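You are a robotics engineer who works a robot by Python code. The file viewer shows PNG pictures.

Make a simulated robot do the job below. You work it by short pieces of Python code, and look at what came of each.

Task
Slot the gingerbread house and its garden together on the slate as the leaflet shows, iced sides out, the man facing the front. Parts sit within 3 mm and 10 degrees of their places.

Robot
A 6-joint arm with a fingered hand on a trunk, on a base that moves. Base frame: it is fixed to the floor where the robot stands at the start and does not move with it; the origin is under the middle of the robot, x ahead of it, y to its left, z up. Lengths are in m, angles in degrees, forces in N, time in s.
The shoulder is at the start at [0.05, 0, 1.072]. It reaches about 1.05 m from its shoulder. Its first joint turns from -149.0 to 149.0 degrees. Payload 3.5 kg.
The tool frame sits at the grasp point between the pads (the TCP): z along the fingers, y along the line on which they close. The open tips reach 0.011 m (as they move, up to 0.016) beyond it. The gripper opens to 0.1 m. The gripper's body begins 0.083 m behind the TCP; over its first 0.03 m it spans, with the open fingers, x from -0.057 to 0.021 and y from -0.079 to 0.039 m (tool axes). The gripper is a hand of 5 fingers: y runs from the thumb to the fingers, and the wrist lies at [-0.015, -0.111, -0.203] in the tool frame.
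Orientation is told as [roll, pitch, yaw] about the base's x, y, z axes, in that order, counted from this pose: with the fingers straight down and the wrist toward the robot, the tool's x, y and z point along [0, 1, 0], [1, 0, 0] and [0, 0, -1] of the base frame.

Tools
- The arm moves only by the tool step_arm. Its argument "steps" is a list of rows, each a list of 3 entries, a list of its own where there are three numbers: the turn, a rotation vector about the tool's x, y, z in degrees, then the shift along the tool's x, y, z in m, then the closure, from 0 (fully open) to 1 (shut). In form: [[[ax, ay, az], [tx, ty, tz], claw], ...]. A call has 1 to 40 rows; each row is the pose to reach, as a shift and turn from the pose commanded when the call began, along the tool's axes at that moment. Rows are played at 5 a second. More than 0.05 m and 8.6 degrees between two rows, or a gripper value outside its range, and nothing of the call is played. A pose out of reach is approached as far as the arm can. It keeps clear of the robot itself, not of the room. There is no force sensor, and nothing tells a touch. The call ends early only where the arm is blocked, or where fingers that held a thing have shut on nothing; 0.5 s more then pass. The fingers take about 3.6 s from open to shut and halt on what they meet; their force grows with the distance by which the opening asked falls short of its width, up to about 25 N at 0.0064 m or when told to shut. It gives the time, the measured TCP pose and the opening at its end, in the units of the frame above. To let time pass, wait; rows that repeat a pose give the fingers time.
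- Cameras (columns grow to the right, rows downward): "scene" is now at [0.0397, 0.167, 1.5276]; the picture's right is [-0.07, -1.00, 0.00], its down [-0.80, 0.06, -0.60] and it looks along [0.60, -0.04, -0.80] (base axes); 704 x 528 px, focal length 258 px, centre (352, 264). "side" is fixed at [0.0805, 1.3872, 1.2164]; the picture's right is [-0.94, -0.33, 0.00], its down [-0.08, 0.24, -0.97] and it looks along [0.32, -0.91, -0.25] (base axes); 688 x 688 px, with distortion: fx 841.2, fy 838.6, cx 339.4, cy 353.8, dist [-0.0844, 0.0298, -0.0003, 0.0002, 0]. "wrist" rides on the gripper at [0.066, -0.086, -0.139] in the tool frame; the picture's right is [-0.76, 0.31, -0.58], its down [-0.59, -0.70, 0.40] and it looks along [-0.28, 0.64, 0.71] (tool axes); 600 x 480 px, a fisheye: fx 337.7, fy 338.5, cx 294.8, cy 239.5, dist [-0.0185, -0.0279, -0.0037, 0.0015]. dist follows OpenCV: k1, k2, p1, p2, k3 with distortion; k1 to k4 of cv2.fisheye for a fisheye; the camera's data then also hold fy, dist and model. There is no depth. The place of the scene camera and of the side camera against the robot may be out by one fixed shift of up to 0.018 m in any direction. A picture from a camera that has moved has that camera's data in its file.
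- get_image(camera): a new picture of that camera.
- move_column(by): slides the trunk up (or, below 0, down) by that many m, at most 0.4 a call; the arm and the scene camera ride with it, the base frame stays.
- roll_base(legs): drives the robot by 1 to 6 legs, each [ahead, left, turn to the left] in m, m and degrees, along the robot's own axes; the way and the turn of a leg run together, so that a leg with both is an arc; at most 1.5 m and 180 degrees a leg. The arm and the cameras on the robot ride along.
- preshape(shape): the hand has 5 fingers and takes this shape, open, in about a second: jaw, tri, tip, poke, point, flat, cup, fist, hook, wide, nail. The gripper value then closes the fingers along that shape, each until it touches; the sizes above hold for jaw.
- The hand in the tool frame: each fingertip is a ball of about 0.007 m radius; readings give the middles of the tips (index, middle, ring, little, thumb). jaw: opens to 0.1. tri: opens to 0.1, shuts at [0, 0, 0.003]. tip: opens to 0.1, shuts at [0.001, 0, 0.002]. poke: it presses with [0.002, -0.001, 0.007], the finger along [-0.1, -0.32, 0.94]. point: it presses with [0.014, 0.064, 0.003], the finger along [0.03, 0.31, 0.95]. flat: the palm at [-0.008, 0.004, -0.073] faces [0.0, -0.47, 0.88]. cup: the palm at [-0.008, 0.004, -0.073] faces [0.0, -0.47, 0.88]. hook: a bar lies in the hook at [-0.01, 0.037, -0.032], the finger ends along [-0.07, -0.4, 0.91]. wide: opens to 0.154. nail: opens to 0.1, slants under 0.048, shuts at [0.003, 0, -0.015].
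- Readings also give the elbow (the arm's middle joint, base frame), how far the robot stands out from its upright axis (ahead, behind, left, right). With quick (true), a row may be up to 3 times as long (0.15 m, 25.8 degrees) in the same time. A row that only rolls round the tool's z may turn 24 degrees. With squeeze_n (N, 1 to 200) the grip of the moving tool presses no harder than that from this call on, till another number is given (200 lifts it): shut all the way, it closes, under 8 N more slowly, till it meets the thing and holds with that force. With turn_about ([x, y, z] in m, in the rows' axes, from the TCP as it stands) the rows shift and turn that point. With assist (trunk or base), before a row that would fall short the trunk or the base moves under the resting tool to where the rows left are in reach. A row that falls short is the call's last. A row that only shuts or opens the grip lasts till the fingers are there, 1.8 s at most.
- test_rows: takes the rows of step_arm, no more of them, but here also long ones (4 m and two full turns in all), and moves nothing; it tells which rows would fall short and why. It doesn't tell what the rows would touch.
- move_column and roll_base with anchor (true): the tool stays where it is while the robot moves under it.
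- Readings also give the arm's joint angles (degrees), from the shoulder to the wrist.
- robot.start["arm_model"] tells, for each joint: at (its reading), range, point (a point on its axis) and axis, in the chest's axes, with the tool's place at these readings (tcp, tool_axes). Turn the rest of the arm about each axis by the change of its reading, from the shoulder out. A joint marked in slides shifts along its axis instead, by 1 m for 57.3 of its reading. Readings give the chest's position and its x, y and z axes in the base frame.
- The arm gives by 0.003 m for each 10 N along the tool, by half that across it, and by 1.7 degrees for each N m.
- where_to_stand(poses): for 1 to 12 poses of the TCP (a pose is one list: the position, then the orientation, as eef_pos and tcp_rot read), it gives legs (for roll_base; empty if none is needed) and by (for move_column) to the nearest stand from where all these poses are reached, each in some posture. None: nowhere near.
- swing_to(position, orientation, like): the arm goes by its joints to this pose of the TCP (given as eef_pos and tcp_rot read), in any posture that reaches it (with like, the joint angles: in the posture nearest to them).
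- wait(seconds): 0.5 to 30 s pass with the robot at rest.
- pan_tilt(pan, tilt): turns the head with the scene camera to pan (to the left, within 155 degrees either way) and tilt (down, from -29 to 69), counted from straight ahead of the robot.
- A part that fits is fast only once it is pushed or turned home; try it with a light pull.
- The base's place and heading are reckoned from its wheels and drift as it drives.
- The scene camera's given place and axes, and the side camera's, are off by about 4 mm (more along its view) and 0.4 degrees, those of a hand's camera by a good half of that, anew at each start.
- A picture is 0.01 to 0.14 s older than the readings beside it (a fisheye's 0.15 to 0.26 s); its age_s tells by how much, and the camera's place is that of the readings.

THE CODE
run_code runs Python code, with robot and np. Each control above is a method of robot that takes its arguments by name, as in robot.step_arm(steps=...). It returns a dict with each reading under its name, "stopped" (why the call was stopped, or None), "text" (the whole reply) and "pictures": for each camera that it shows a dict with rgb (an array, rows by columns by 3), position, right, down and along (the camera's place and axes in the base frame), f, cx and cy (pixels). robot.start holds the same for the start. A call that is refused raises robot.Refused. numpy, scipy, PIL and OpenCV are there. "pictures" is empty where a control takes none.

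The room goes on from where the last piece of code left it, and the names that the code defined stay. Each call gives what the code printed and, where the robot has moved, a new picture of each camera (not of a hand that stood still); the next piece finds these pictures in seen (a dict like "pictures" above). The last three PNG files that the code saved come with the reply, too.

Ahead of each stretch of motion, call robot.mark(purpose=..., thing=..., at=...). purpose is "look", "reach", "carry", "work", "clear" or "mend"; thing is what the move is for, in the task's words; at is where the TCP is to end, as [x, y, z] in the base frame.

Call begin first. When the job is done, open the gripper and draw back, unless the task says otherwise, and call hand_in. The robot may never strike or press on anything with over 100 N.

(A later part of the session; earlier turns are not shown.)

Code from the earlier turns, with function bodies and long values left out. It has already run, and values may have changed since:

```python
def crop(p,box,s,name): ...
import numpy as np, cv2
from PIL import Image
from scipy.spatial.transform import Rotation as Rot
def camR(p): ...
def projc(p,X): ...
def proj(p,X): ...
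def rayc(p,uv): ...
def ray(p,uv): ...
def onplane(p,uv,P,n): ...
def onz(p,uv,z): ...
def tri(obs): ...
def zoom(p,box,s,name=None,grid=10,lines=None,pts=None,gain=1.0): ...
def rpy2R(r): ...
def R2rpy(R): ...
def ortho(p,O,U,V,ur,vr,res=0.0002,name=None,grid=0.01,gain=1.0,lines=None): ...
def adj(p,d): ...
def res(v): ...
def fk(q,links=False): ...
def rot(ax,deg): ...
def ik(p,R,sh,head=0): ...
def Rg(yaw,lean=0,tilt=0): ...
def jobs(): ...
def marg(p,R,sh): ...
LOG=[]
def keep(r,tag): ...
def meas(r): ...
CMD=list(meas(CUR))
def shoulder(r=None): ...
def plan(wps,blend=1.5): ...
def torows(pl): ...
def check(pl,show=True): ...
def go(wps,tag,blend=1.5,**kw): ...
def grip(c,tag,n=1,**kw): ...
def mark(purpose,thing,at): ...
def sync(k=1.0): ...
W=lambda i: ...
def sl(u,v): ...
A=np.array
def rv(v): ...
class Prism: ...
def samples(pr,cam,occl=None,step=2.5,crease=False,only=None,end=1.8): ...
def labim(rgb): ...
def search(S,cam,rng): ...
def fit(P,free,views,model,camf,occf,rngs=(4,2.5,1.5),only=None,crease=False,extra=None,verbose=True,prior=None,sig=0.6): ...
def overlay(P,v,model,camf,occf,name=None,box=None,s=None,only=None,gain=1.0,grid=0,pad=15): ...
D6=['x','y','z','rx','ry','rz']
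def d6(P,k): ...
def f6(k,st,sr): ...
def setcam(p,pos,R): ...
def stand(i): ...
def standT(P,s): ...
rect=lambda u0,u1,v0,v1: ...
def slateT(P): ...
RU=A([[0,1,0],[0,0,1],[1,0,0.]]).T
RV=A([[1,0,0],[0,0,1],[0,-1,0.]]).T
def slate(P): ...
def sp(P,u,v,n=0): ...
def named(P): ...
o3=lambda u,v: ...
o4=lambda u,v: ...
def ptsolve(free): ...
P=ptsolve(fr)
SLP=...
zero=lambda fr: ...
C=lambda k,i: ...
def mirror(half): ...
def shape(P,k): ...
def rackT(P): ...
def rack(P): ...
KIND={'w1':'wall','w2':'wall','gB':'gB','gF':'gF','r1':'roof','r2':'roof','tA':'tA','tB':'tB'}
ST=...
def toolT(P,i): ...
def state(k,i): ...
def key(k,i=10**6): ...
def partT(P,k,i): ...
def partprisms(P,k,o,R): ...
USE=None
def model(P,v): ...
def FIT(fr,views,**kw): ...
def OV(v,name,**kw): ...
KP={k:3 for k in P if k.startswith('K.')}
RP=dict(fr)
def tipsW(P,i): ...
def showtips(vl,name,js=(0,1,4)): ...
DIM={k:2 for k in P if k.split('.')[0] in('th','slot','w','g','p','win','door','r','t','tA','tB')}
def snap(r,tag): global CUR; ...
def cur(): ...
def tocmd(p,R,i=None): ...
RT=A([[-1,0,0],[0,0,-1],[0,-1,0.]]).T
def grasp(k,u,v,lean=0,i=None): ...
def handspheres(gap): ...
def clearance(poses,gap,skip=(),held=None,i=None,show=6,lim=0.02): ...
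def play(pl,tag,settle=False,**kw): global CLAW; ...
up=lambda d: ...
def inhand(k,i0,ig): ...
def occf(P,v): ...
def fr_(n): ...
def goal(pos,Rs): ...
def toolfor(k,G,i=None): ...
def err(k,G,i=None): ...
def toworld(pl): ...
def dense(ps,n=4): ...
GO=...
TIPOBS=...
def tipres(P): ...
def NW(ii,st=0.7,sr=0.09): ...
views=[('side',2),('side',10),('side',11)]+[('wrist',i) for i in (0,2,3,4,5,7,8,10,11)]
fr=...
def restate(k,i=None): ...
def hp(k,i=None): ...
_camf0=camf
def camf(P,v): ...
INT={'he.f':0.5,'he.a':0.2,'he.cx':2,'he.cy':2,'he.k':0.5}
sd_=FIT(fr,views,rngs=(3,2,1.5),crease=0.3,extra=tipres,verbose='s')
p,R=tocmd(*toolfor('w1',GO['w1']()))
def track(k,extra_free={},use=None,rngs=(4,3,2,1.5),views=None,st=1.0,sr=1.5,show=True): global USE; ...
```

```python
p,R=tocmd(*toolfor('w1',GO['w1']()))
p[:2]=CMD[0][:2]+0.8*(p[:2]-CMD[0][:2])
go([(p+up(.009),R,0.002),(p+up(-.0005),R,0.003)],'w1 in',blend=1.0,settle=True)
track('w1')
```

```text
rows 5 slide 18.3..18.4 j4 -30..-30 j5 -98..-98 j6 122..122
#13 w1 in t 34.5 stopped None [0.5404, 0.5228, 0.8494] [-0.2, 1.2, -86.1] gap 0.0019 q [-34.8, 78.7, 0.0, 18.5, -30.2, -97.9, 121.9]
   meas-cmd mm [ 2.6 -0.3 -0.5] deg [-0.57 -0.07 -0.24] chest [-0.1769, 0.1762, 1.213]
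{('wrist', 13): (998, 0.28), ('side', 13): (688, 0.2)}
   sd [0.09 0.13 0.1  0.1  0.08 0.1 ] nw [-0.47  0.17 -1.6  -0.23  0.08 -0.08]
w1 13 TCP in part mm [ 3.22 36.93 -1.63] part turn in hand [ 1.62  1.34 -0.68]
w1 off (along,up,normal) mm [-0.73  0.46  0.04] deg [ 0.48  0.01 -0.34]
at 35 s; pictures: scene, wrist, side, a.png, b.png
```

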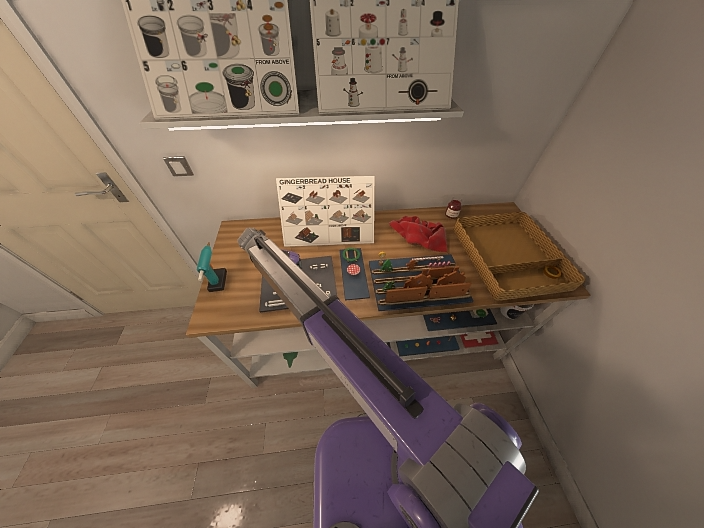

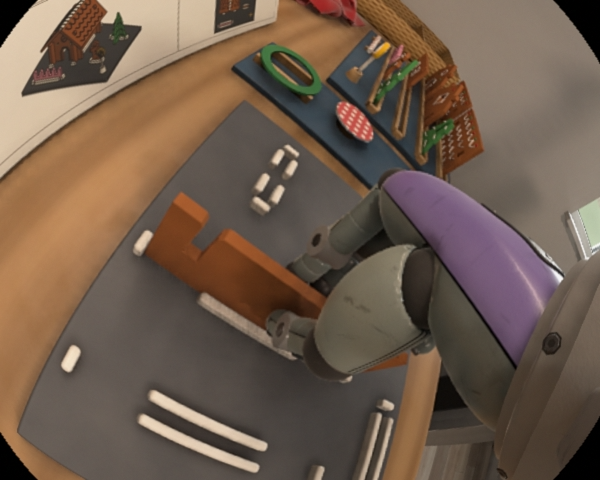

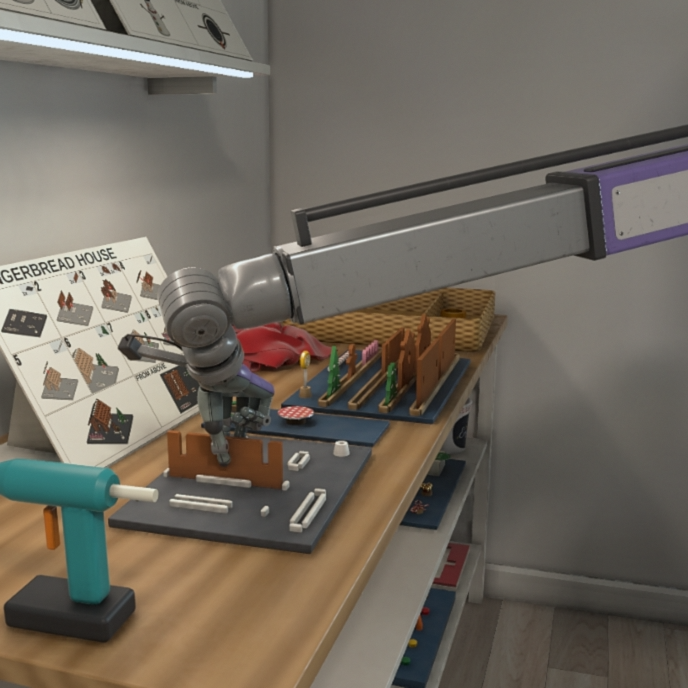

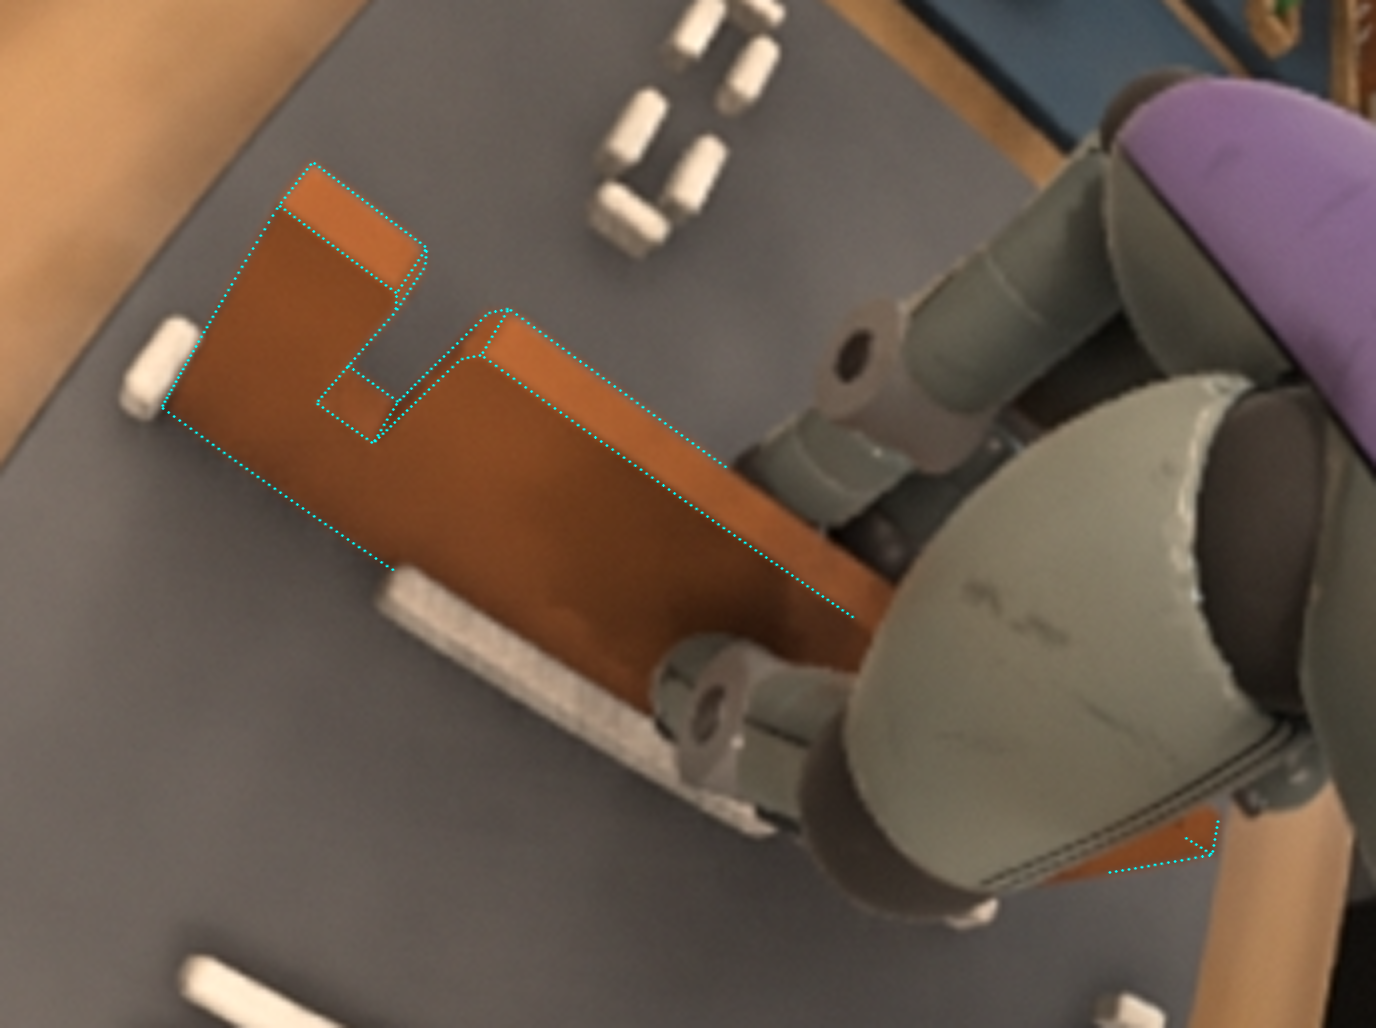

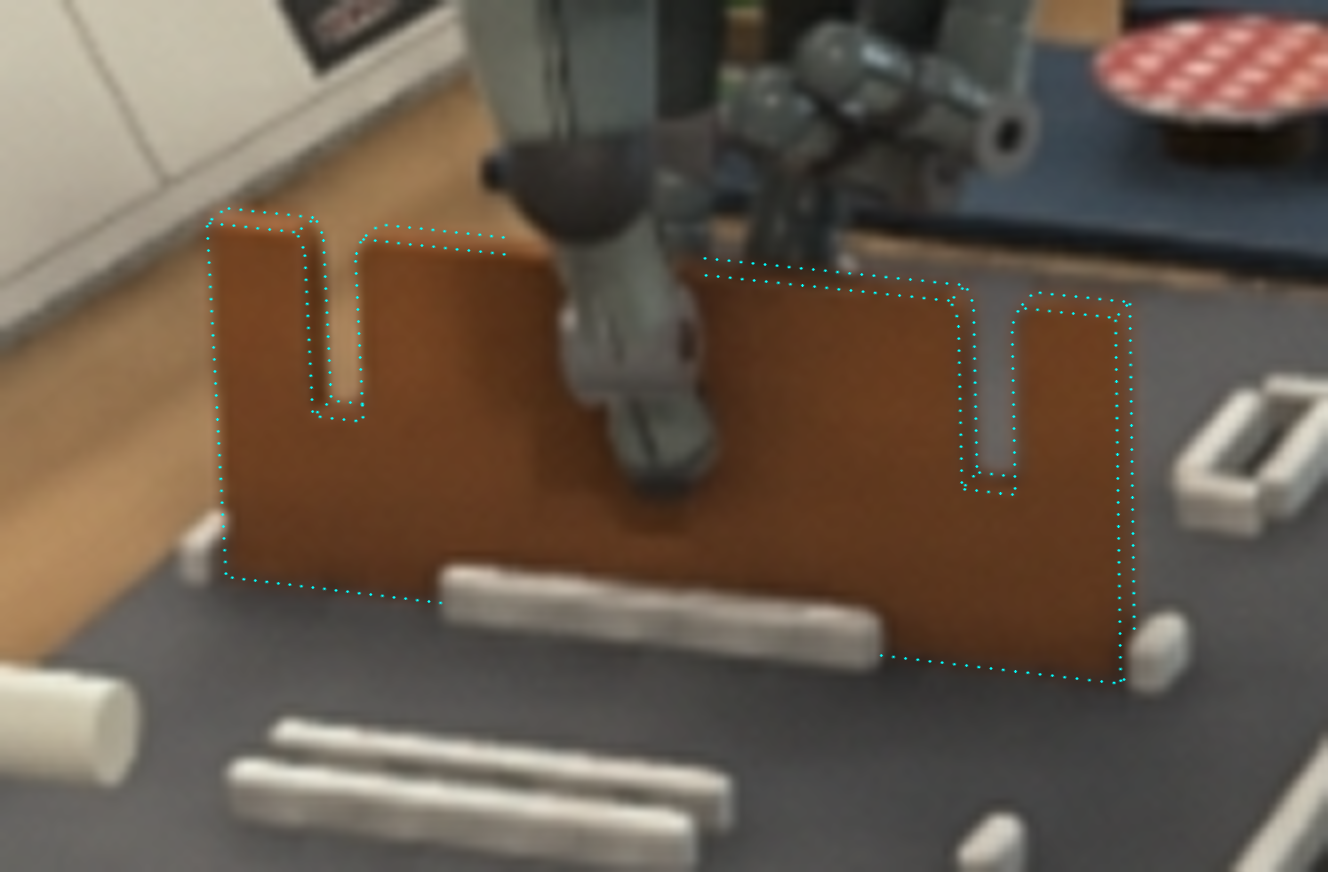

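```python
def placed(k,i0,ig):
    o,R=partT(P,k,ig);t,Rs=slateT(P);ST[k].append((i0,'slate',(Rs.T@(o-t),Rs.T@R)))
mark('clear','first side wall',CMD[0]+up(.06))
grip(0.8,'release w1');placed('w1',cur(),13)
track('w1',show=False)
o,R=partT(P,'w1',cur());assert np.linalg.norm(o-GO['w1']()[0])<0.002 and R[2,1]>0.998
pg,Rgp=grasp('w2',-3,38);print(pg);clearance([(pg,Rgp)],0.02)
# fit-free commands: world frame plus the known offset at the rack
def cmdworld(p,R): return A(p)+A([-0.0008,0.0,-0.0003]),R
p,R=cmdworld(pg,Rgp)
mark('reach','second side wall',pg)
pl=plan([(CMD[0]+up(.035),None,0.015),(CMD[0]+up(.06),None,0.03),([0.51,0.2,0.945],Rg(-15),0.045),(p+up(.095),R,0.045),(p+up(.045),R,0.025)])
clearance(dense(toworld(pl)),0.02)
play(pl,'over w2',settle=True)
```

```text
rows 1 slide 18.4..18.4 j4 -30..-30 j5 -98..-98 j6 122..122
#14 release w1 t 36.3 stopped None [0.5403, 0.5219, 0.848] [-0.2, 1.2, -86.1] gap 0.0224 q [-34.8, 78.6, 0.0, 18.5, -30.2, -97.8, 122.0]
   meas-cmd mm [ 2.5 -1.2 -1.9] deg [-0.57 -0.07 -0.24] chest [-0.1768, 0.1763, 1.213]
   tips [[0.0083, 0.0175, 0.0039], [-0.0088, 0.017, 0.0024], [-0.0242, -0.0172, -0.0411], [-0.0323, -0.0157, -0.0504], [-0.0008, -0.0187, 0.0032]]
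{('wrist', 14): (947, 0.28), ('side', 14): (684, 0.2)}
   sd [0.11 0.17 0.18 0.12 0.15 0.13] nw [-0.77  0.13 -0.23 -0.23  0.13  0.03]
w1 14 TCP in part mm [ 3.48 36.13 -1.48] part turn in hand [ 2.    1.68 -0.97]
w1 off (along,up,normal) mm [-0.97  0.09 -0.32] deg [ 0.84  0.33 -0.57]
[ 0.5002 -0.0755  0.8476]
clearance mm: ['thumb-gF -1.8 @0', 'thumb-w2 6.1 @0', 'finger-w2 6.3 @0', 'rest-w2 10.6 @0', 'finger-K 17.9 @0', 'thumb-K 18.8 @0']
clearance mm: ['thumb-w1 4.3 @6', 'finger-w1 7.8 @0', 'thumb-gF 13.0 @88', 'rest-w1 14.2 @0', 'finger-w2 14.8 @88', 'thumb-w2 15.0 @88']
rows 23 slide 2.7..18.4 j4 -36..24 j5 -100..-46 j6 -41..122
#15 over w2 t 42.5 stopped None [0.5007, -0.0781, 0.8909] [0.0, 0.2, 2.4] gap 0.0224 q [27.8, 78.6, 0.0, 6.7, 23.7, -48.1, -41.3]
   meas-cmd mm [ 1.3 -2.6 -1.4] deg [-0.    0.06 -0.07] chest [-0.1775, 0.1743, 1.2122]
at 43 s; pictures: scene, wrist, side
```

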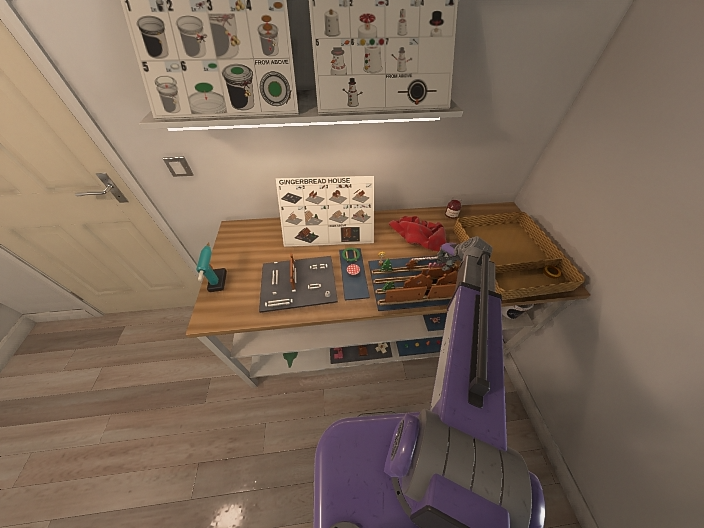

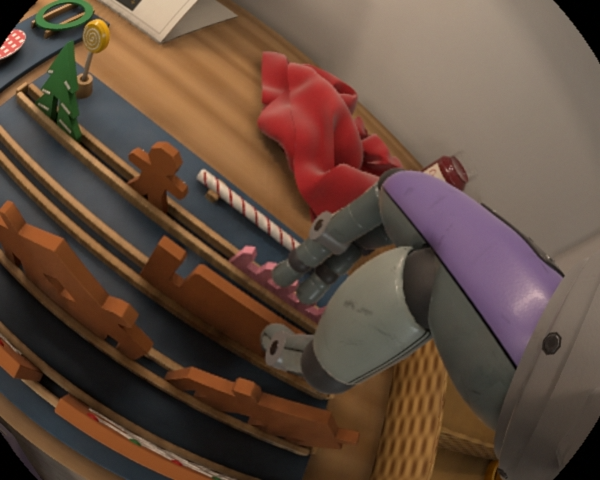

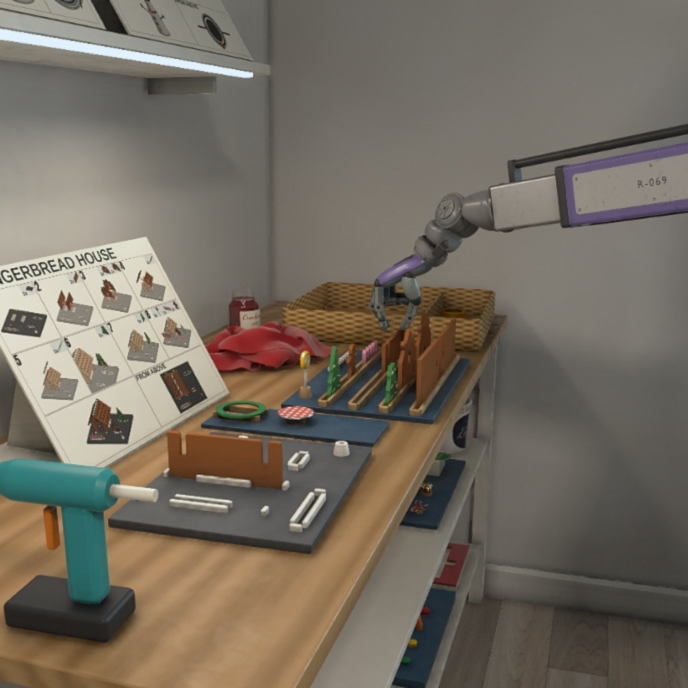

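```python
P.update({'he.f':0,'he.a':0,'he.cx':-.5,'he.cy':-.5,'he.k':0})
FIT(NW([15],2,0.1),[('wrist',15)],rngs=(5,3,2),crease=0.3)
views=[('side',2),('side',11),('side',15)]+[('wrist',i) for i in (0,2,3,4,5,7,8,10,11,12,15)]
fr={**SLP,**KP,**RP,**DIM,**f6('side',12,0.5),**f6('he',1.5,0.25),'st0.x':5,'st0.y':5,'st0.rz':0.5,**NW([0,2,7,8,10,11,12,15]),**NW([3,4,5],5,0.3)}
for i in (10,11,12,14): fr.update(f6('w1@%d'%i,1,2))
del fr['S.w']
sd_=FIT(fr,views,rngs=(3,2,1.5),crease=0.3,extra=tipres,verbose='s')
def showp(fr,pre): print('  '.join('%s=%.2f'%(k,P[k]) for k in fr if k.startswith(pre)))
showp(fr,('he','si','S.','K.','nw15','g','p.','r','w2','w.'))
err('w1',GO['w1']())
OV(('wrist',15),'a.png',box=(0,120,400,480),s=3)
def showhand(v,name,box,s):
    c=camf(P,v);S,_=handspheres(LOG[v[1]]['finger_gap']);o,R=toolT(P,v[1]);m=np.zeros((int((box[3]-box[1])*s),int((box[2]-box[0])*s)),np.uint8)
    for x in S:
        X=R@x[:3]+o;q=(proj(c,X)[0]-box[:2]+.5)*s;cv2.circle(m,(int(q[0]),int(q[1])),int(x[3]/np.linalg.norm(X-c['position'])*c['f']*s),1,-1)
    im=zoom(c,box,s,grid=0,gain=1.3);cv2.drawContours(im,cv2.findContours(m,cv2.RETR_LIST,cv2.CHAIN_APPROX_NONE)[0],-1,(0,255,255),1)
    if name: Image.fromarray(im).save(name)
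    return im
showhand(('side',3),'b.png',(255,150,465,405),4);showhand(('side',14),'c.png',(105,260,305,490),4)
for u,v,l in [(-3,46,0),(-8,46,0),(-3,46,15),(-6,44,20)]:
    print(u,v,l);clearance([grasp('w2',u,v,l)],0.018)
```

```text
{('wrist', 15): (2338, 0.26)}
nw15.x=0.32(0.06)  nw15.y=0.05(0.12)  nw15.z=1.00(0.07)  nw15.rx=0.10(0.03)  nw15.ry=0.10(0.02)  nw15.rz=0.09(0.01)
{('side', 2): (1498, 0.21), ('side', 11): (1600, 0.21), ('side', 15): (1586, 0.2), ('wrist', 0): (666, 0.21), ('wrist', 2): (121, 0.17), ('wrist', 3): (993, 0.19), ('wrist', 4): (1168, 0.19), ('wrist', 5): (1228, 0.23), ('wrist', 7): (2322, 0.23), ('wrist', 8): (2164, 0.24), ('wrist', 10): (2283, 0.22), ('wrist', 11): (1809, 0.28), ('wrist', 12): (1824, 0.28), ('wrist', 15): (2340, 0.22)}
S.x=513.04  S.y=503.61  S.z=811.43  S.yaw=5.26  S.d=239.75  S.t=10.86  rw=5.58  rh=8.78  rg=14.15  K.x=490.69  K.y=6.38  K.z=809.70  K.yaw=2.52  K.w=378.98  K.d=249.36  K.t=8.60  K.v0=-94.67  K.dv=50.13  K.g=14.24  K.h=10.38  K.l=358.53  K.s=366.81  w2@0.x=0.63  w2@0.z=0.35  w2@0.rx=-0.26  w2@0.ry=-0.02  gB@0.x=0.35  gB@0.z=0.01  gB@0.rx=0.04  gB@0.ry=-0.05  gF@0.x=3.28  gF@0.z=0.11  gF@0.rx=-0.00  gF@0.ry=-0.07  r1@0.x=0.25  r1@0.z=-0.18  r1@0.rx=0.24  r1@0.ry=-0.12  r2@0.x=-2.75  r2@0.z=0.06  r2@0.rx=0.07  r2@0.ry=0.00  w.L=149.32  w.H=59.97  w.s=107.77  w.d=29.30  g.L=111.48  g.H=99.20  g.a=40.13  g.s=76.07  g.d=29.88  p.s=39.70  p.w=9.37  p.h=12.09  r.L=149.38  r.H=83.84  r.s=106.86  r.w=10.74  r.v=45.56  r.h=12.16  side.x=-0.93  side.y=3.02  side.z=13.45  side.rx=0.02  side.ry=0.20  side.rz=0.34  he.x=-0.93  he.y=-0.59  he.z=-1.08  he.rx=0.27  he.ry=-0.11  he.rz=-0.03  nw15.x=0.13  nw15.y=-0.12  nw15.z=0.49  nw15.rx=0.13  nw15.ry=0.06  nw15.rz=0.09
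w1 off (along,up,normal) mm [-0.79  0.31 -0.74] deg [ 1.13  0.03 -0.24]
-3 46 0
clearance mm: ['thumb-gF 0.8 @0', 'thumb-w2 5.1 @0', 'finger-w2 5.3 @0', 'rest-w2 18.4 @0']
-8 46 0
clearance mm: ['thumb-gF 1.2 @0', 'thumb-w2 5.1 @0', 'finger-w2 5.3 @0', 'rest-w2 18.4 @0']
-3 46 15
clearance mm: ['thumb-gF 2.3 @0', 'thumb-w2 5.1 @0', 'finger-w2 5.3 @0']
-6 44 20
clearance mm: ['thumb-gF 3.9 @0', 'thumb-w2 5.1 @0', 'finger-w2 5.3 @0']
at 43 s; pictures: a.png, b.png, c.png
```

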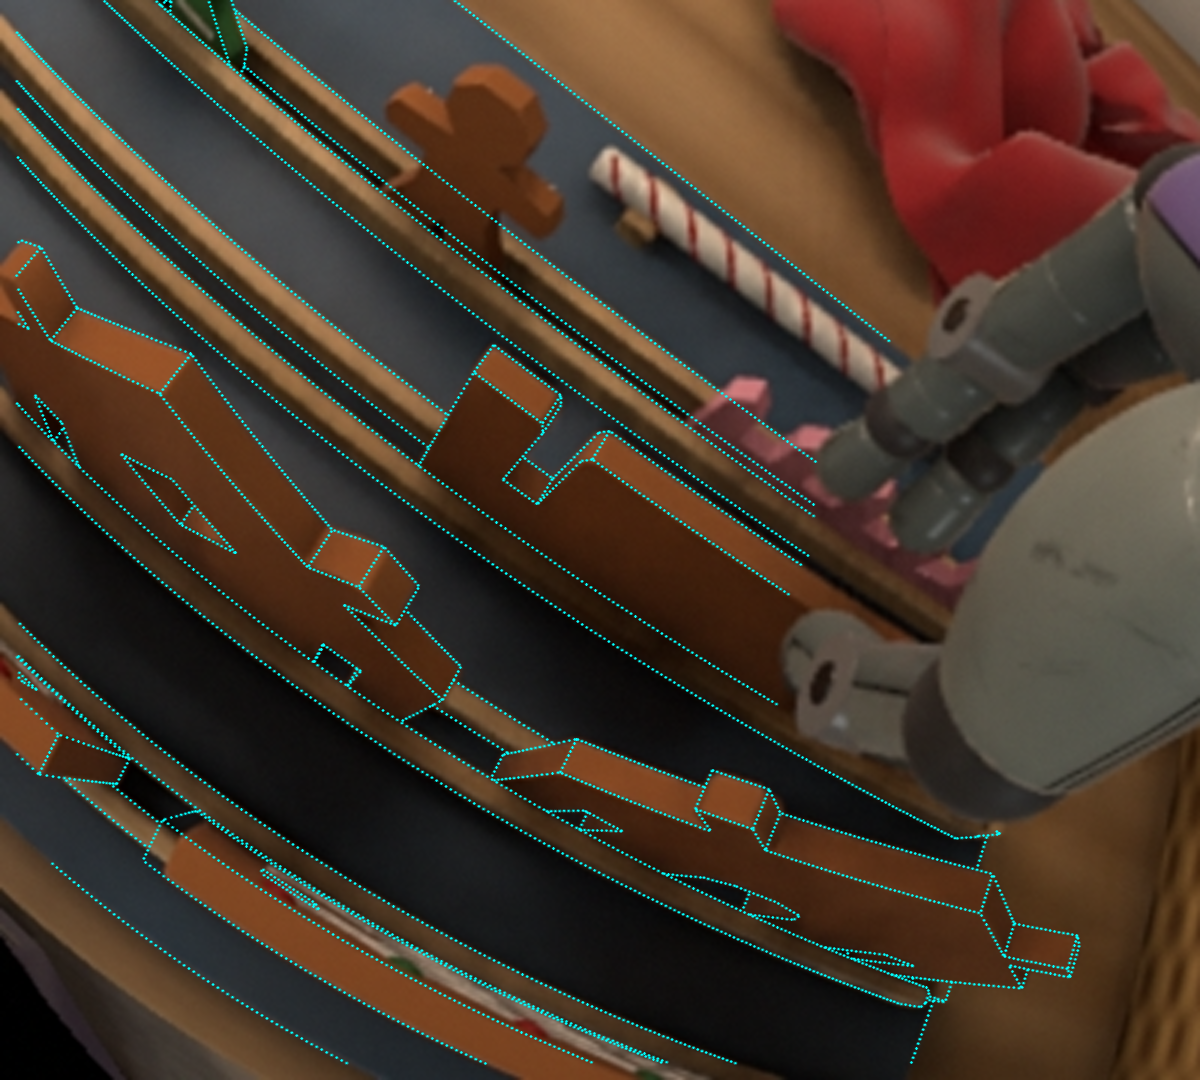

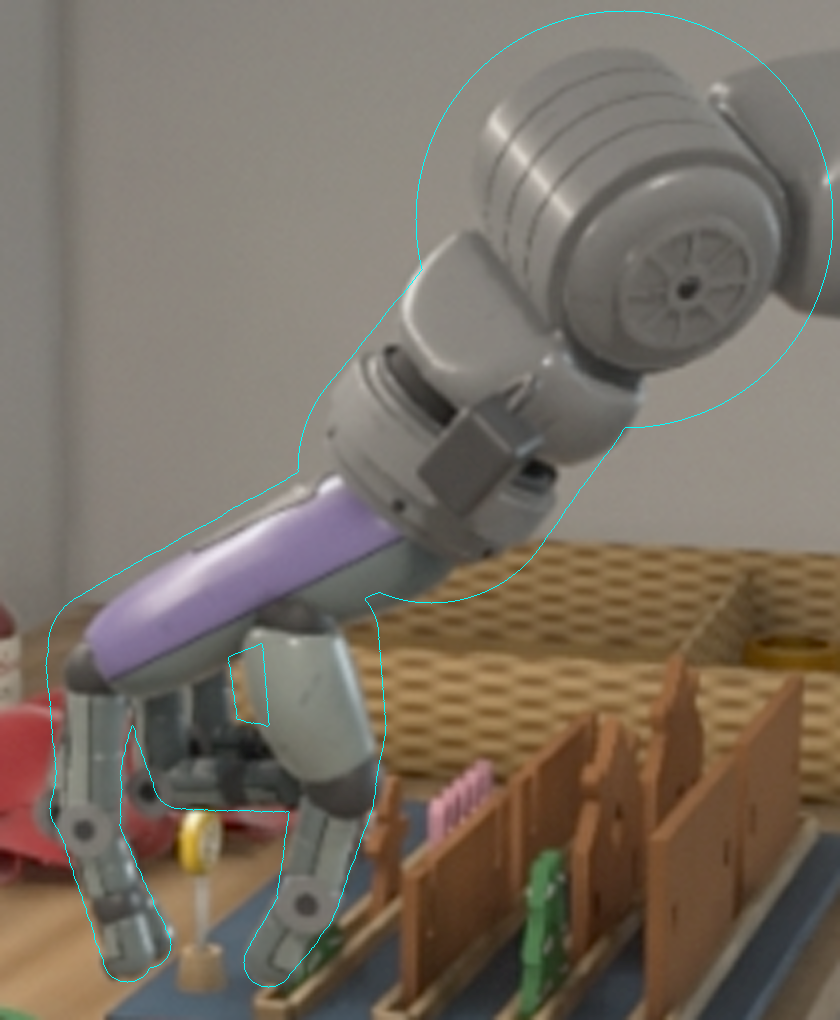

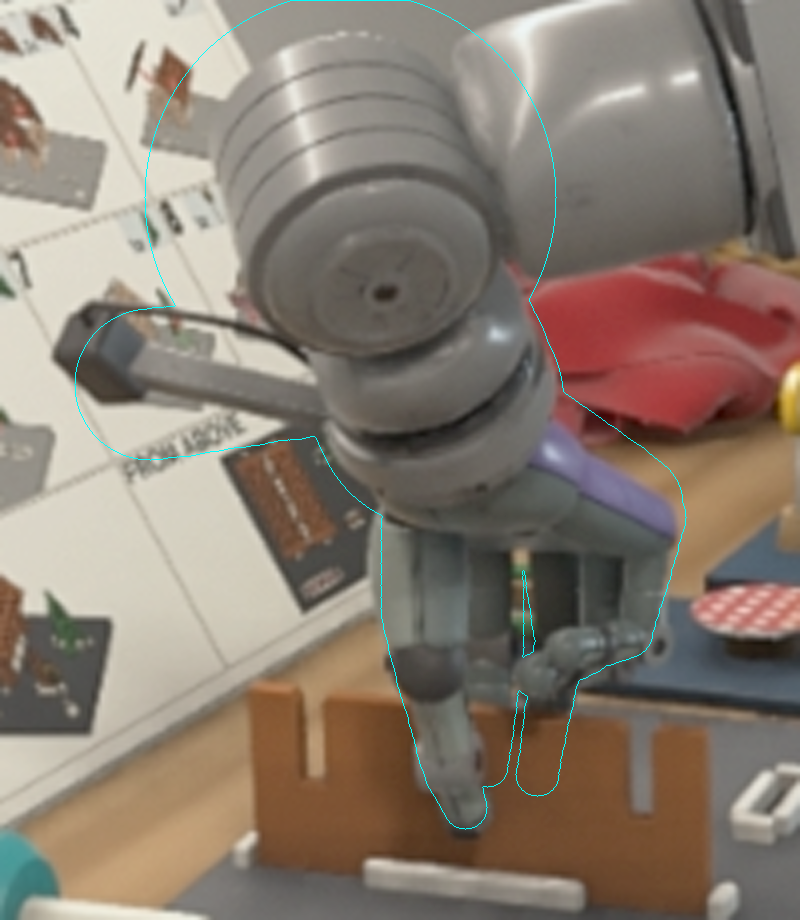

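```python
def handspheres(gap):
    d=(gap-0.0256)/2;S=[]
    def chain(pts):
        for a,b in zip(pts[:-1],pts[1:]):
            a,b=A(a),A(b);n=int(np.linalg.norm(a[:3]-b[:3])/0.004)+2
            S.extend(a+(b-a)*t for t in np.linspace(0,1,n))
    chain([(0,-.0193-d,.004,.007),(0.001,-.030-.8*d,-.015,.009),(0.003,-.0375-.3*d,-.046,.0115),(0.004,-.034-.15*d,-.066,.015),(0.005,-.029,-.09,.015)]);n1=len(S)
    chain([(.008,.0195+d,.003,.007),(.008,.030+.55*d,-.033,.0085),(.01,.029,-.08,.01)])
    chain([(-.0086,.0199+d,.004,.007),(-.009,.043+.55*d,-.034,.0085),(-.01,.03,-.08,.011)]);n2=len(S)
    chain([(-.024,-.016,-.041,.007),(-.029,.018,-.04,.009),(-.029,.028,-.08,.011)]);chain([(-.033,-.016,-.048,.007),(-.046,.012,-.048,.009),(-.047,.022,-.082,.011)])
    for x in(.008,-.016,-.04): chain([(x,.025,-.085,.015),(x*.6-.006,-.05,-.125,.018)])
    chain([(-.015,-.065,-.14,.034),(-.015,-.09,-.175,.034)]);S.append(A([-.015,-.111,-.203,.052]));chain([(.069,-.093,-.147,.02),(.0,-.07,-.15,.015)])
    lab=A(['thumb']*n1+['finger']*(n2-n1)+['rest']*(len(S)-n2));return A(S),lab
pg,Rgp=grasp('w2',-8,43,20);pg=pg+Rgp[:,1]*0.001
p,R=tocmd(pg,Rgp)
pl=plan([(p+up(.022),R,0.02,0.83),(p,R,0.012)])
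clearance(dense(toworld(pl))[:12],0.022);clearance(dense(toworld(pl))[12:],0.017)
play(pl,'at w2')
FIT(NW([cur()],2,0.1),[('wrist',cur())],rngs=(5,3,2),crease=0.3);hp('w2')
```

```text
clearance mm: ['thumb-w2 6.2 @11', 'thumb-gF 8.0 @11', 'finger-w2 8.0 @9']
clearance mm: ['thumb-w2 3.6 @8', 'finger-w2 5.7 @0', 'thumb-gF 7.4 @7']
rows 6 slide 5.1..6.2 j4 -2..21 j5 -46..-32 j6 -40..-28
#16 at w2 t 44.2 stopped None [0.5014, -0.0682, 0.8529] [-20.0, 0.0, 2.3] gap 0.0155 q [20.7, 73.5, 0.0, 5.4, -1.9, -32.1, -28.3]
   meas-cmd mm [ 1.3  0.1 -0.5] deg [-0.1  -0.2  -0.25] chest [-0.1775, 0.1745, 1.2122]
{('wrist', 16): (2056, 0.3)}
nw16.x=0.27(0.03)  nw16.y=0.60(0.05)  nw16.z=-0.64(0.04)  nw16.rx=-0.09(0.02)  nw16.ry=-0.01(0.01)  nw16.rz=0.05(0.01)
w2 16 TCP in part mm [-9.88 44.73 -1.93] part turn in hand [ -0.27   0.23 -20.1 ]
at 44 s; pictures: scene, wrist, side
```

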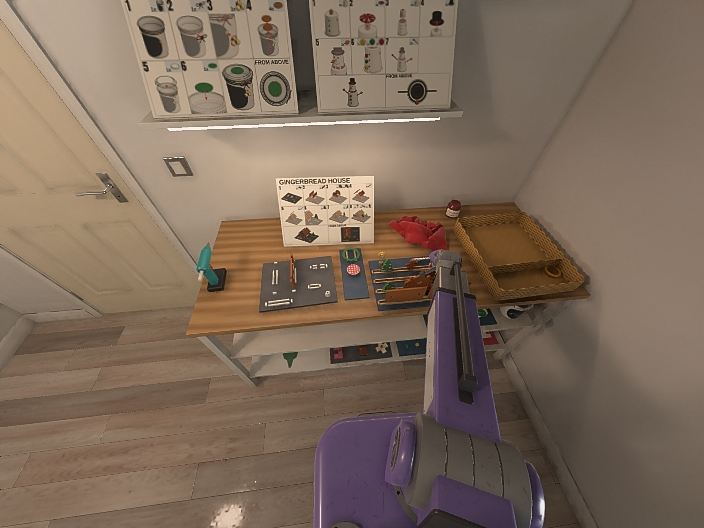

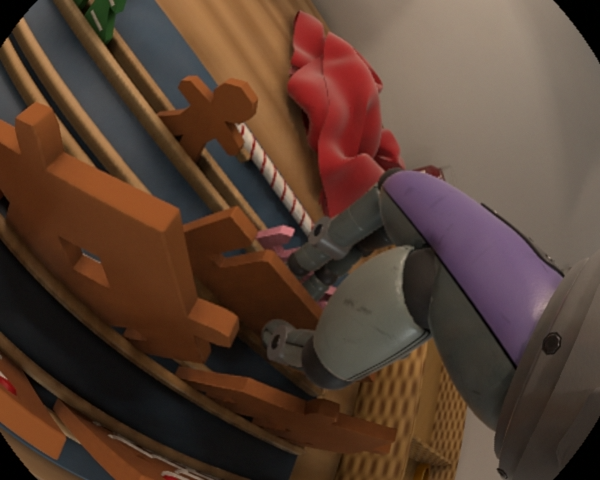

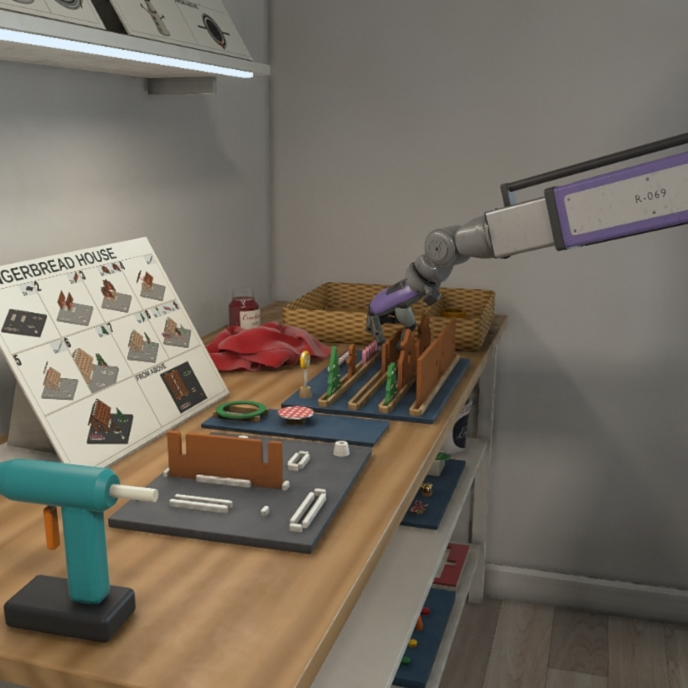

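```python
r=grip(1.0,'grip w2');ig=cur()
FIT({**NW([ig],2,0.1)},[('wrist',ig)],rngs=(5,3,2),crease=0.3,verbose='s')
inhand('w2',ig,ig)
FIT(f6(key('w2'),0.7,1),[('wrist',ig)],only=['w2'],rngs=(5,3,2),crease=0.5);hp('w2')
assert r['finger_gap']>0.001
pw,Rw=toolfor('w2',GO['w2']());p,R=tocmd(pw,Rw)
mark('carry','second side wall',pw)
pl=plan([(CMD[0]+up(.014),None,0.007),(CMD[0]+up(.115),None,0.035),(A([0.51,0.25,0.965]),Rg(50,20),0.045),(p+A([0,-.03,.085]),R,0.045),(p+up(.05),R,0.03),(p+up(.018),R,0.015)])
c=clearance(dense(toworld(pl))[6:],0.004,held='w2');assert min(v[0] for k,v in c.items() if k!=('part','K'))>0.003
play(pl,'over left groove',settle=True)
track('w2',rngs=(6,5,4,3,2,1.5),sr=2.5)
```

```text
rows 1 slide 5.3..5.3 j4 -2..-2 j5 -32..-32 j6 -28..-28
#17 grip w2 t 45.8 stopped None [0.5014, -0.0682, 0.8528] [-19.9, -0.1, 2.2] gap 0.0026 q [20.7, 73.5, 0.0, 5.4, -1.9, -32.2, -28.4]
   meas-cmd mm [ 1.3  0.1 -0.6] deg [ 0.   -0.29 -0.35] chest [-0.1775, 0.1745, 1.2122]
   tips [[0.0083, 0.0082, 0.0015], [-0.0093, 0.0081, 0.0035], [-0.0235, -0.0188, -0.0467], [-0.032, -0.0183, -0.0559], [0.0002, -0.0091, 0.0029]]
{('wrist', 17): (2042, 0.31)}
{('wrist', 17): (173, 0.21)}
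w2@17.x=0.07(0.25)  w2@17.y=0.57(0.27)  w2@17.z=-0.42(0.29)  w2@17.rx=-1.53(0.26)  w2@17.ry=-0.51(0.13)  w2@17.rz=0.07(0.14)
w2 17 TCP in part mm [-10.08  43.35   0.3 ] part turn in hand [ -1.84  -0.02 -19.96]
clearance mm: ['part-K 6.0 @0', 'part-S 9.5 @90', 'thumb-gF 14.0 @0']
rows 25 slide 2.0..12.3 j4 -2..39 j5 -56..-33 j6 -93..-28
#18 over left groove t 52.5 stopped None [0.5269, 0.5945, 0.8727] [-19.9, -1.7, 95.9] gap 0.0026 q [-25.8, 77.8, 0.0, 12.3, 38.7, -52.0, -93.7]
   meas-cmd mm [ 3.1 -3.1  0.2] deg [-0.25 -0.15  0.09] chest [-0.1763, 0.1752, 1.2128]
{('wrist', 18): (1152, 0.35), ('side', 18): (740, 0.24)}
   sd [0.08 0.09 0.07 0.09 0.06 0.07] nw [-0.76 -0.11  0.14  0.11  0.07  0.09]
w2 18 TCP in part mm [-10.62  42.82  -0.52] part turn in hand [ -1.08   1.05 -19.9 ]
w2 off (along,up,normal) mm [-0.23 17.87  2.71] deg [ 0.64  1.5  -0.06]
at 52 s; pictures: scene, wrist, side, a.png, b.png
```

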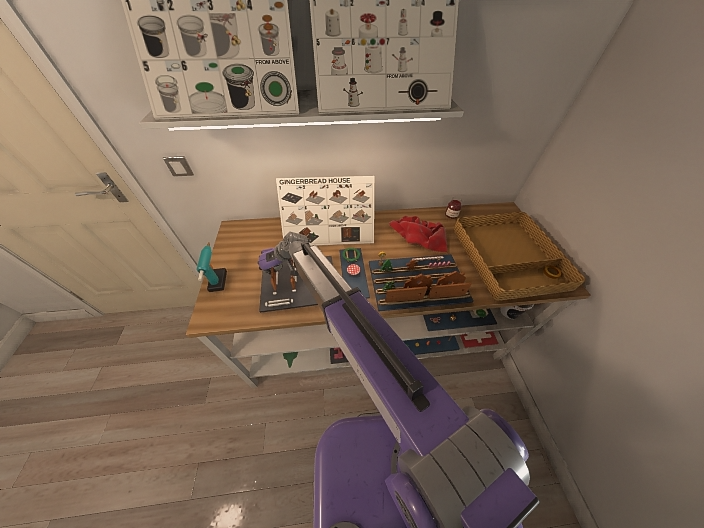

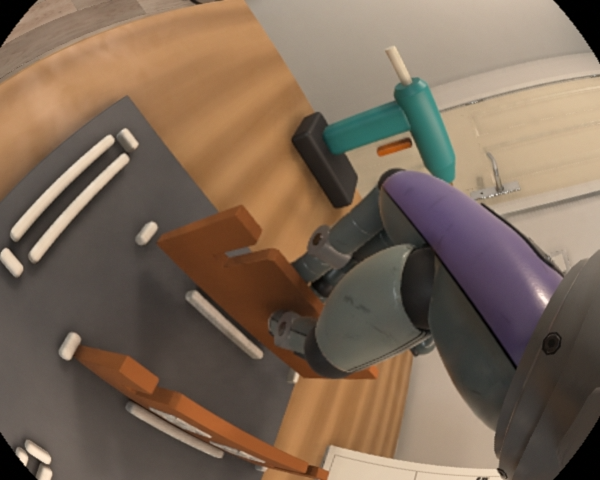

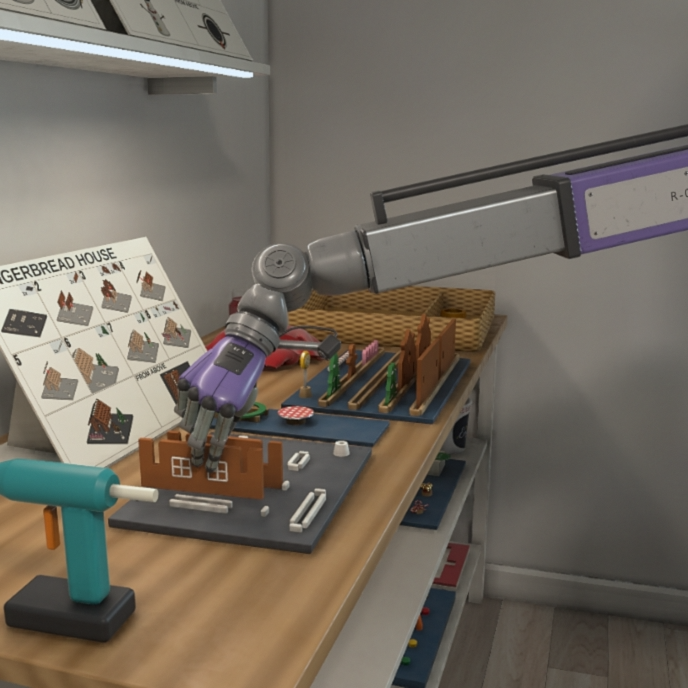

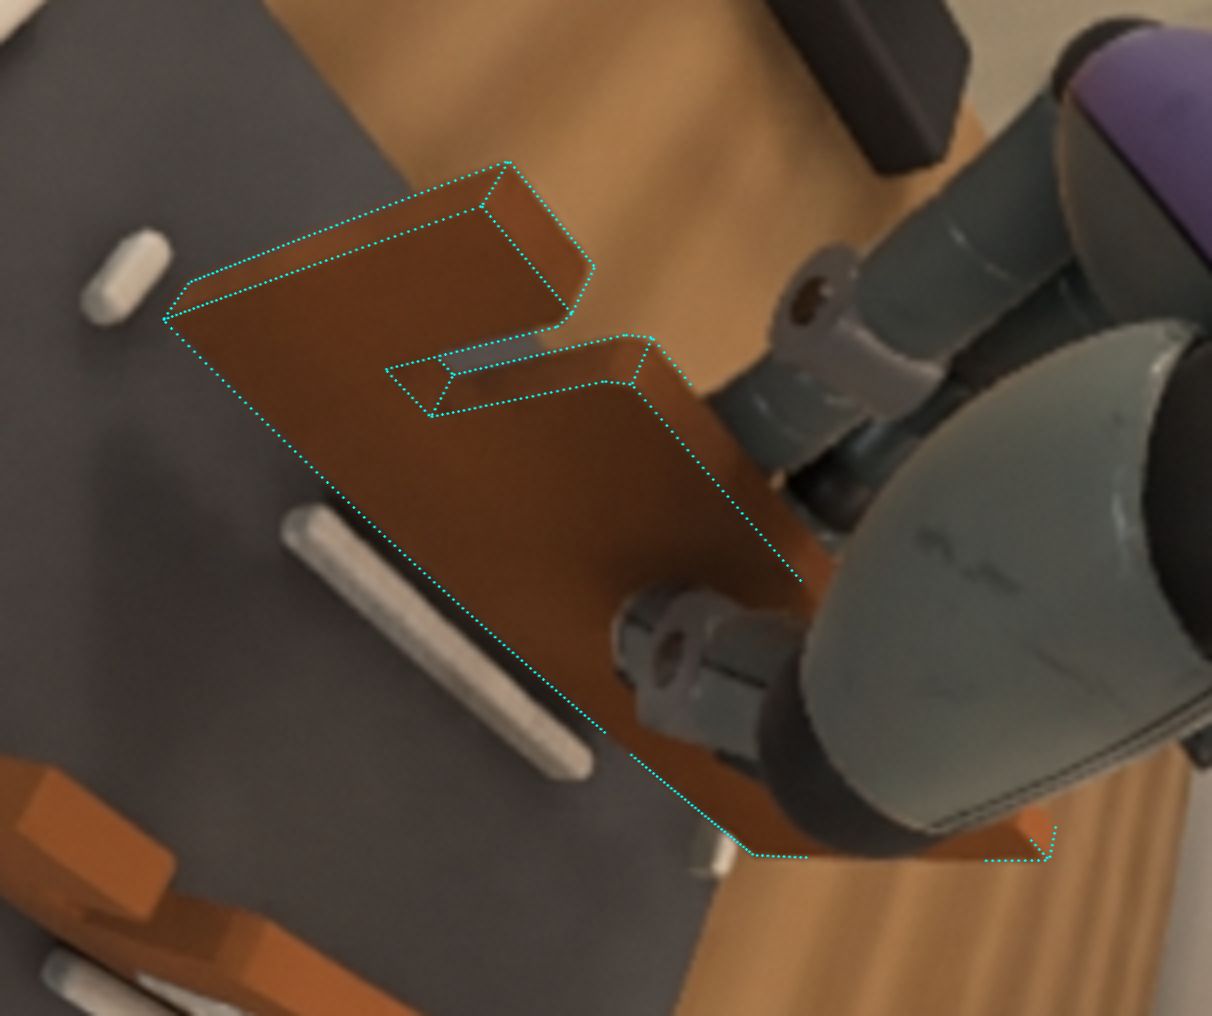

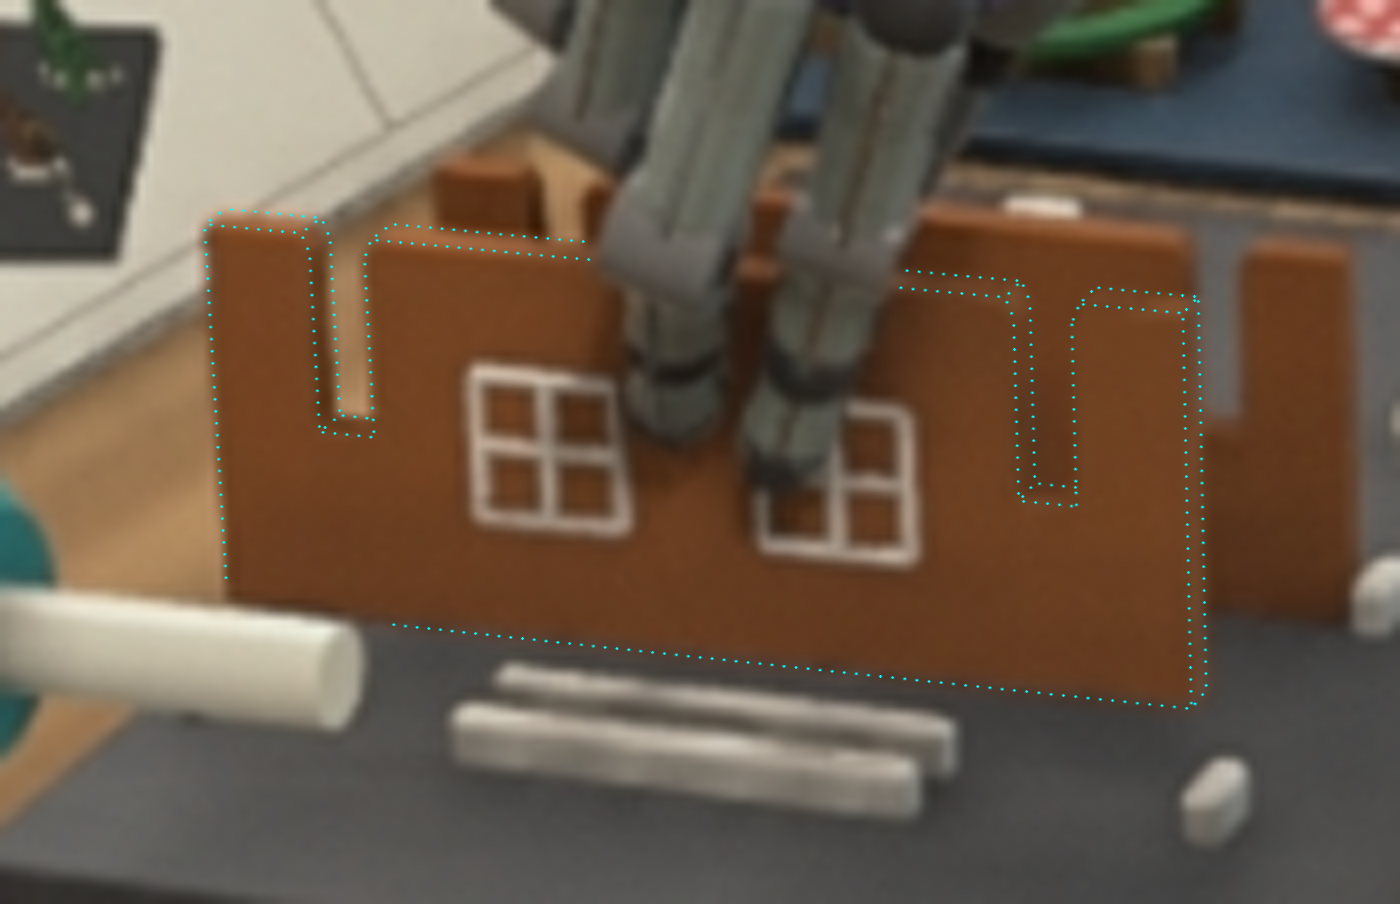

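```python
class Rod(Prism):
    def edges(s): return Prism.edges(s)[2::3]
def railsec(w,h): t=np.radians(np.arange(0,181,30));return [A([(-w,0),(w,0)]+list(zip(w*np.cos(t),h-w+w*np.sin(t))))/1000]
def slate(P):
    o,R=slateT(P);pr={};g=P['rg']/2
    pr['S:base']=Prism([rect(-P['S.w']/2,P['S.w']/2,-P['S.d']/2,P['S.d']/2)],P['S.t']/2000,o-R[:,2]*P['S.t']/2000,R)
    sec=railsec(P['rw']/2,P['rh']);Ra={'u':R@RU,'v':R@RV}
    def rail(u,v,L,ax): pr['S:%d'%len(pr)]=Rod(sec,L/2000,o+R@A([u,v,0])/1000,Ra[ax])
    for s in(-1,1):
        for t in(-1,1):
            rail(P['H.u']+s*P['H.w']/2+t*g,P['H.v'],70,'v');rail(P['H.u']+s*P['H.w']/2,P['H.v']+t*P['H.s']/2,12,'u')
            rail(P['T.u']+s*16.6,P['T.v']+t*g,17,'u')
        for k in 'TMF': rail(P[k+'.u']+s*P[k+'.s']/2,P[k+'.v'],12,'v')
        for k in 'MF': rail(P[k+'.u'],P[k+'.v']+s*g,{'M':34,'F':78}[k],'u')
    return pr
def rack(P):
    o,R=rackT(P);pr={}
    pr['K:base']=Prism([rect(-P['K.w']/2,P['K.w']/2,-P['K.d']/2,P['K.d']/2)],P['K.t']/2000,o-R[:,2]*P['K.t']/2000,R)
    sec=railsec(P['K.rw']/2,P['K.h'])
    for i in range(4):
        v=P['K.v0']+i*P['K.dv']
        for s in(-1,1):
            pr['K:%d'%len(pr)]=Rod(sec,.179,o+R@A([0,v+s*P['K.g']/2,0])/1000,R@RU,w=0.3)
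            pr['K:%d'%len(pr)]=Rod(sec,.006,o+R@A([s*P['K.s']/2,v,0])/1000,R@RV)
    return pr
P['K.rw']=6.;P['rw']=6.;P['rh']=9.
SLP={k:v for k,v in SLP.items() if not k.endswith('.l') and k not in('sl','T.o','S.w')};KP={k:3 for k in P if k.startswith('K.') and k!='K.l'}
views=[('side',2),('side',11),('side',15),('side',18)]+[('wrist',i) for i in (0,3,4,5,7,8,10,11,12,15,16,18)]
fr={**SLP,**KP,**RP,**DIM,**f6('side',12,0.5),**f6('he',1.5,0.25),'st0.x':5,'st0.y':5,'st0.rz':0.5,**NW([0,7,8,10,11,12,15,16,18]),**NW([3,4,5],5,0.3)}
for k in ('w1@10','w1@11','w1@12','w1@14','w2@18'): fr.update(f6(k,1,2))
sd_=FIT(fr,views,rngs=(3,2,2,1.5),crease=0.3,extra=tipres,verbose='s')
showp(fr,('he','si','S.','H','T','M','F','nw18','g.','p.','r','w.','th','sl'))
err('w1',GO['w1']());err('w2',GO['w2']())
OV(('wrist',18),'a.png',box=(0,90,380,480),s=3)
```

```text
{('side', 2): (1421, 0.2), ('side', 11): (1534, 0.2), ('side', 15): (1528, 0.2), ('side', 18): (1500, 0.22), ('wrist', 0): (656, 0.22), ('wrist', 3): (949, 0.2), ('wrist', 4): (1082, 0.2), ('wrist', 5): (1172, 0.24), ('wrist', 7): (2280, 0.23), ('wrist', 8): (2112, 0.25), ('wrist', 10): (2249, 0.21), ('wrist', 11): (1687, 0.26), ('wrist', 12): (1715, 0.26), ('wrist', 15): (2329, 0.21), ('wrist', 16): (1994, 0.25), ('wrist', 18): (1127, 0.22)}
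S.x=513.42  S.y=503.44  S.z=811.51  S.yaw=5.22  S.d=239.68  S.t=10.79  rw=5.88  rh=9.25  rg=14.23  H.u=-54.84  H.v=30.24  H.w=76.30  H.s=157.30  T.u=90.31  T.v=60.12  T.s=67.14  M.u=65.53  M.v=-39.76  M.s=45.13  F.u=-75.11  F.v=-94.91  F.s=97.71  r1@0.x=0.43  r1@0.z=-0.18  r1@0.rx=0.29  r1@0.ry=-0.14  r2@0.x=-2.78  r2@0.z=0.10  r2@0.rx=0.12  r2@0.ry=-0.05  th=6.81  slot=8.81  w.L=149.49  w.H=59.63  w.s=107.97  w.d=29.19  g.L=111.60  g.H=98.76  g.a=39.94  g.s=76.06  g.d=29.69  p.s=39.37  p.w=10.11  p.h=12.06  r.L=149.56  r.H=83.87  r.s=106.89  r.w=11.34  r.v=45.42  r.h=12.78  side.x=0.07  side.y=2.73  side.z=12.98  side.rx=0.00  side.ry=0.18  side.rz=0.30  he.x=-1.24  he.y=-0.68  he.z=-1.08  he.rx=0.27  he.ry=-0.04  he.rz=0.01  nw18.x=-0.31  nw18.y=-0.09  nw18.z=0.37  nw18.rx=0.06  nw18.ry=0.06  nw18.rz=-0.03
w1 off (along,up,normal) mm [-0.35  0.67  0.5 ] deg [-0.22 -0.33 -0.02]
w2 off (along,up,normal) mm [-0.31 18.05  3.04] deg [ 0.51  1.4  -0.08]
at 52 s; pictures: a.png
```

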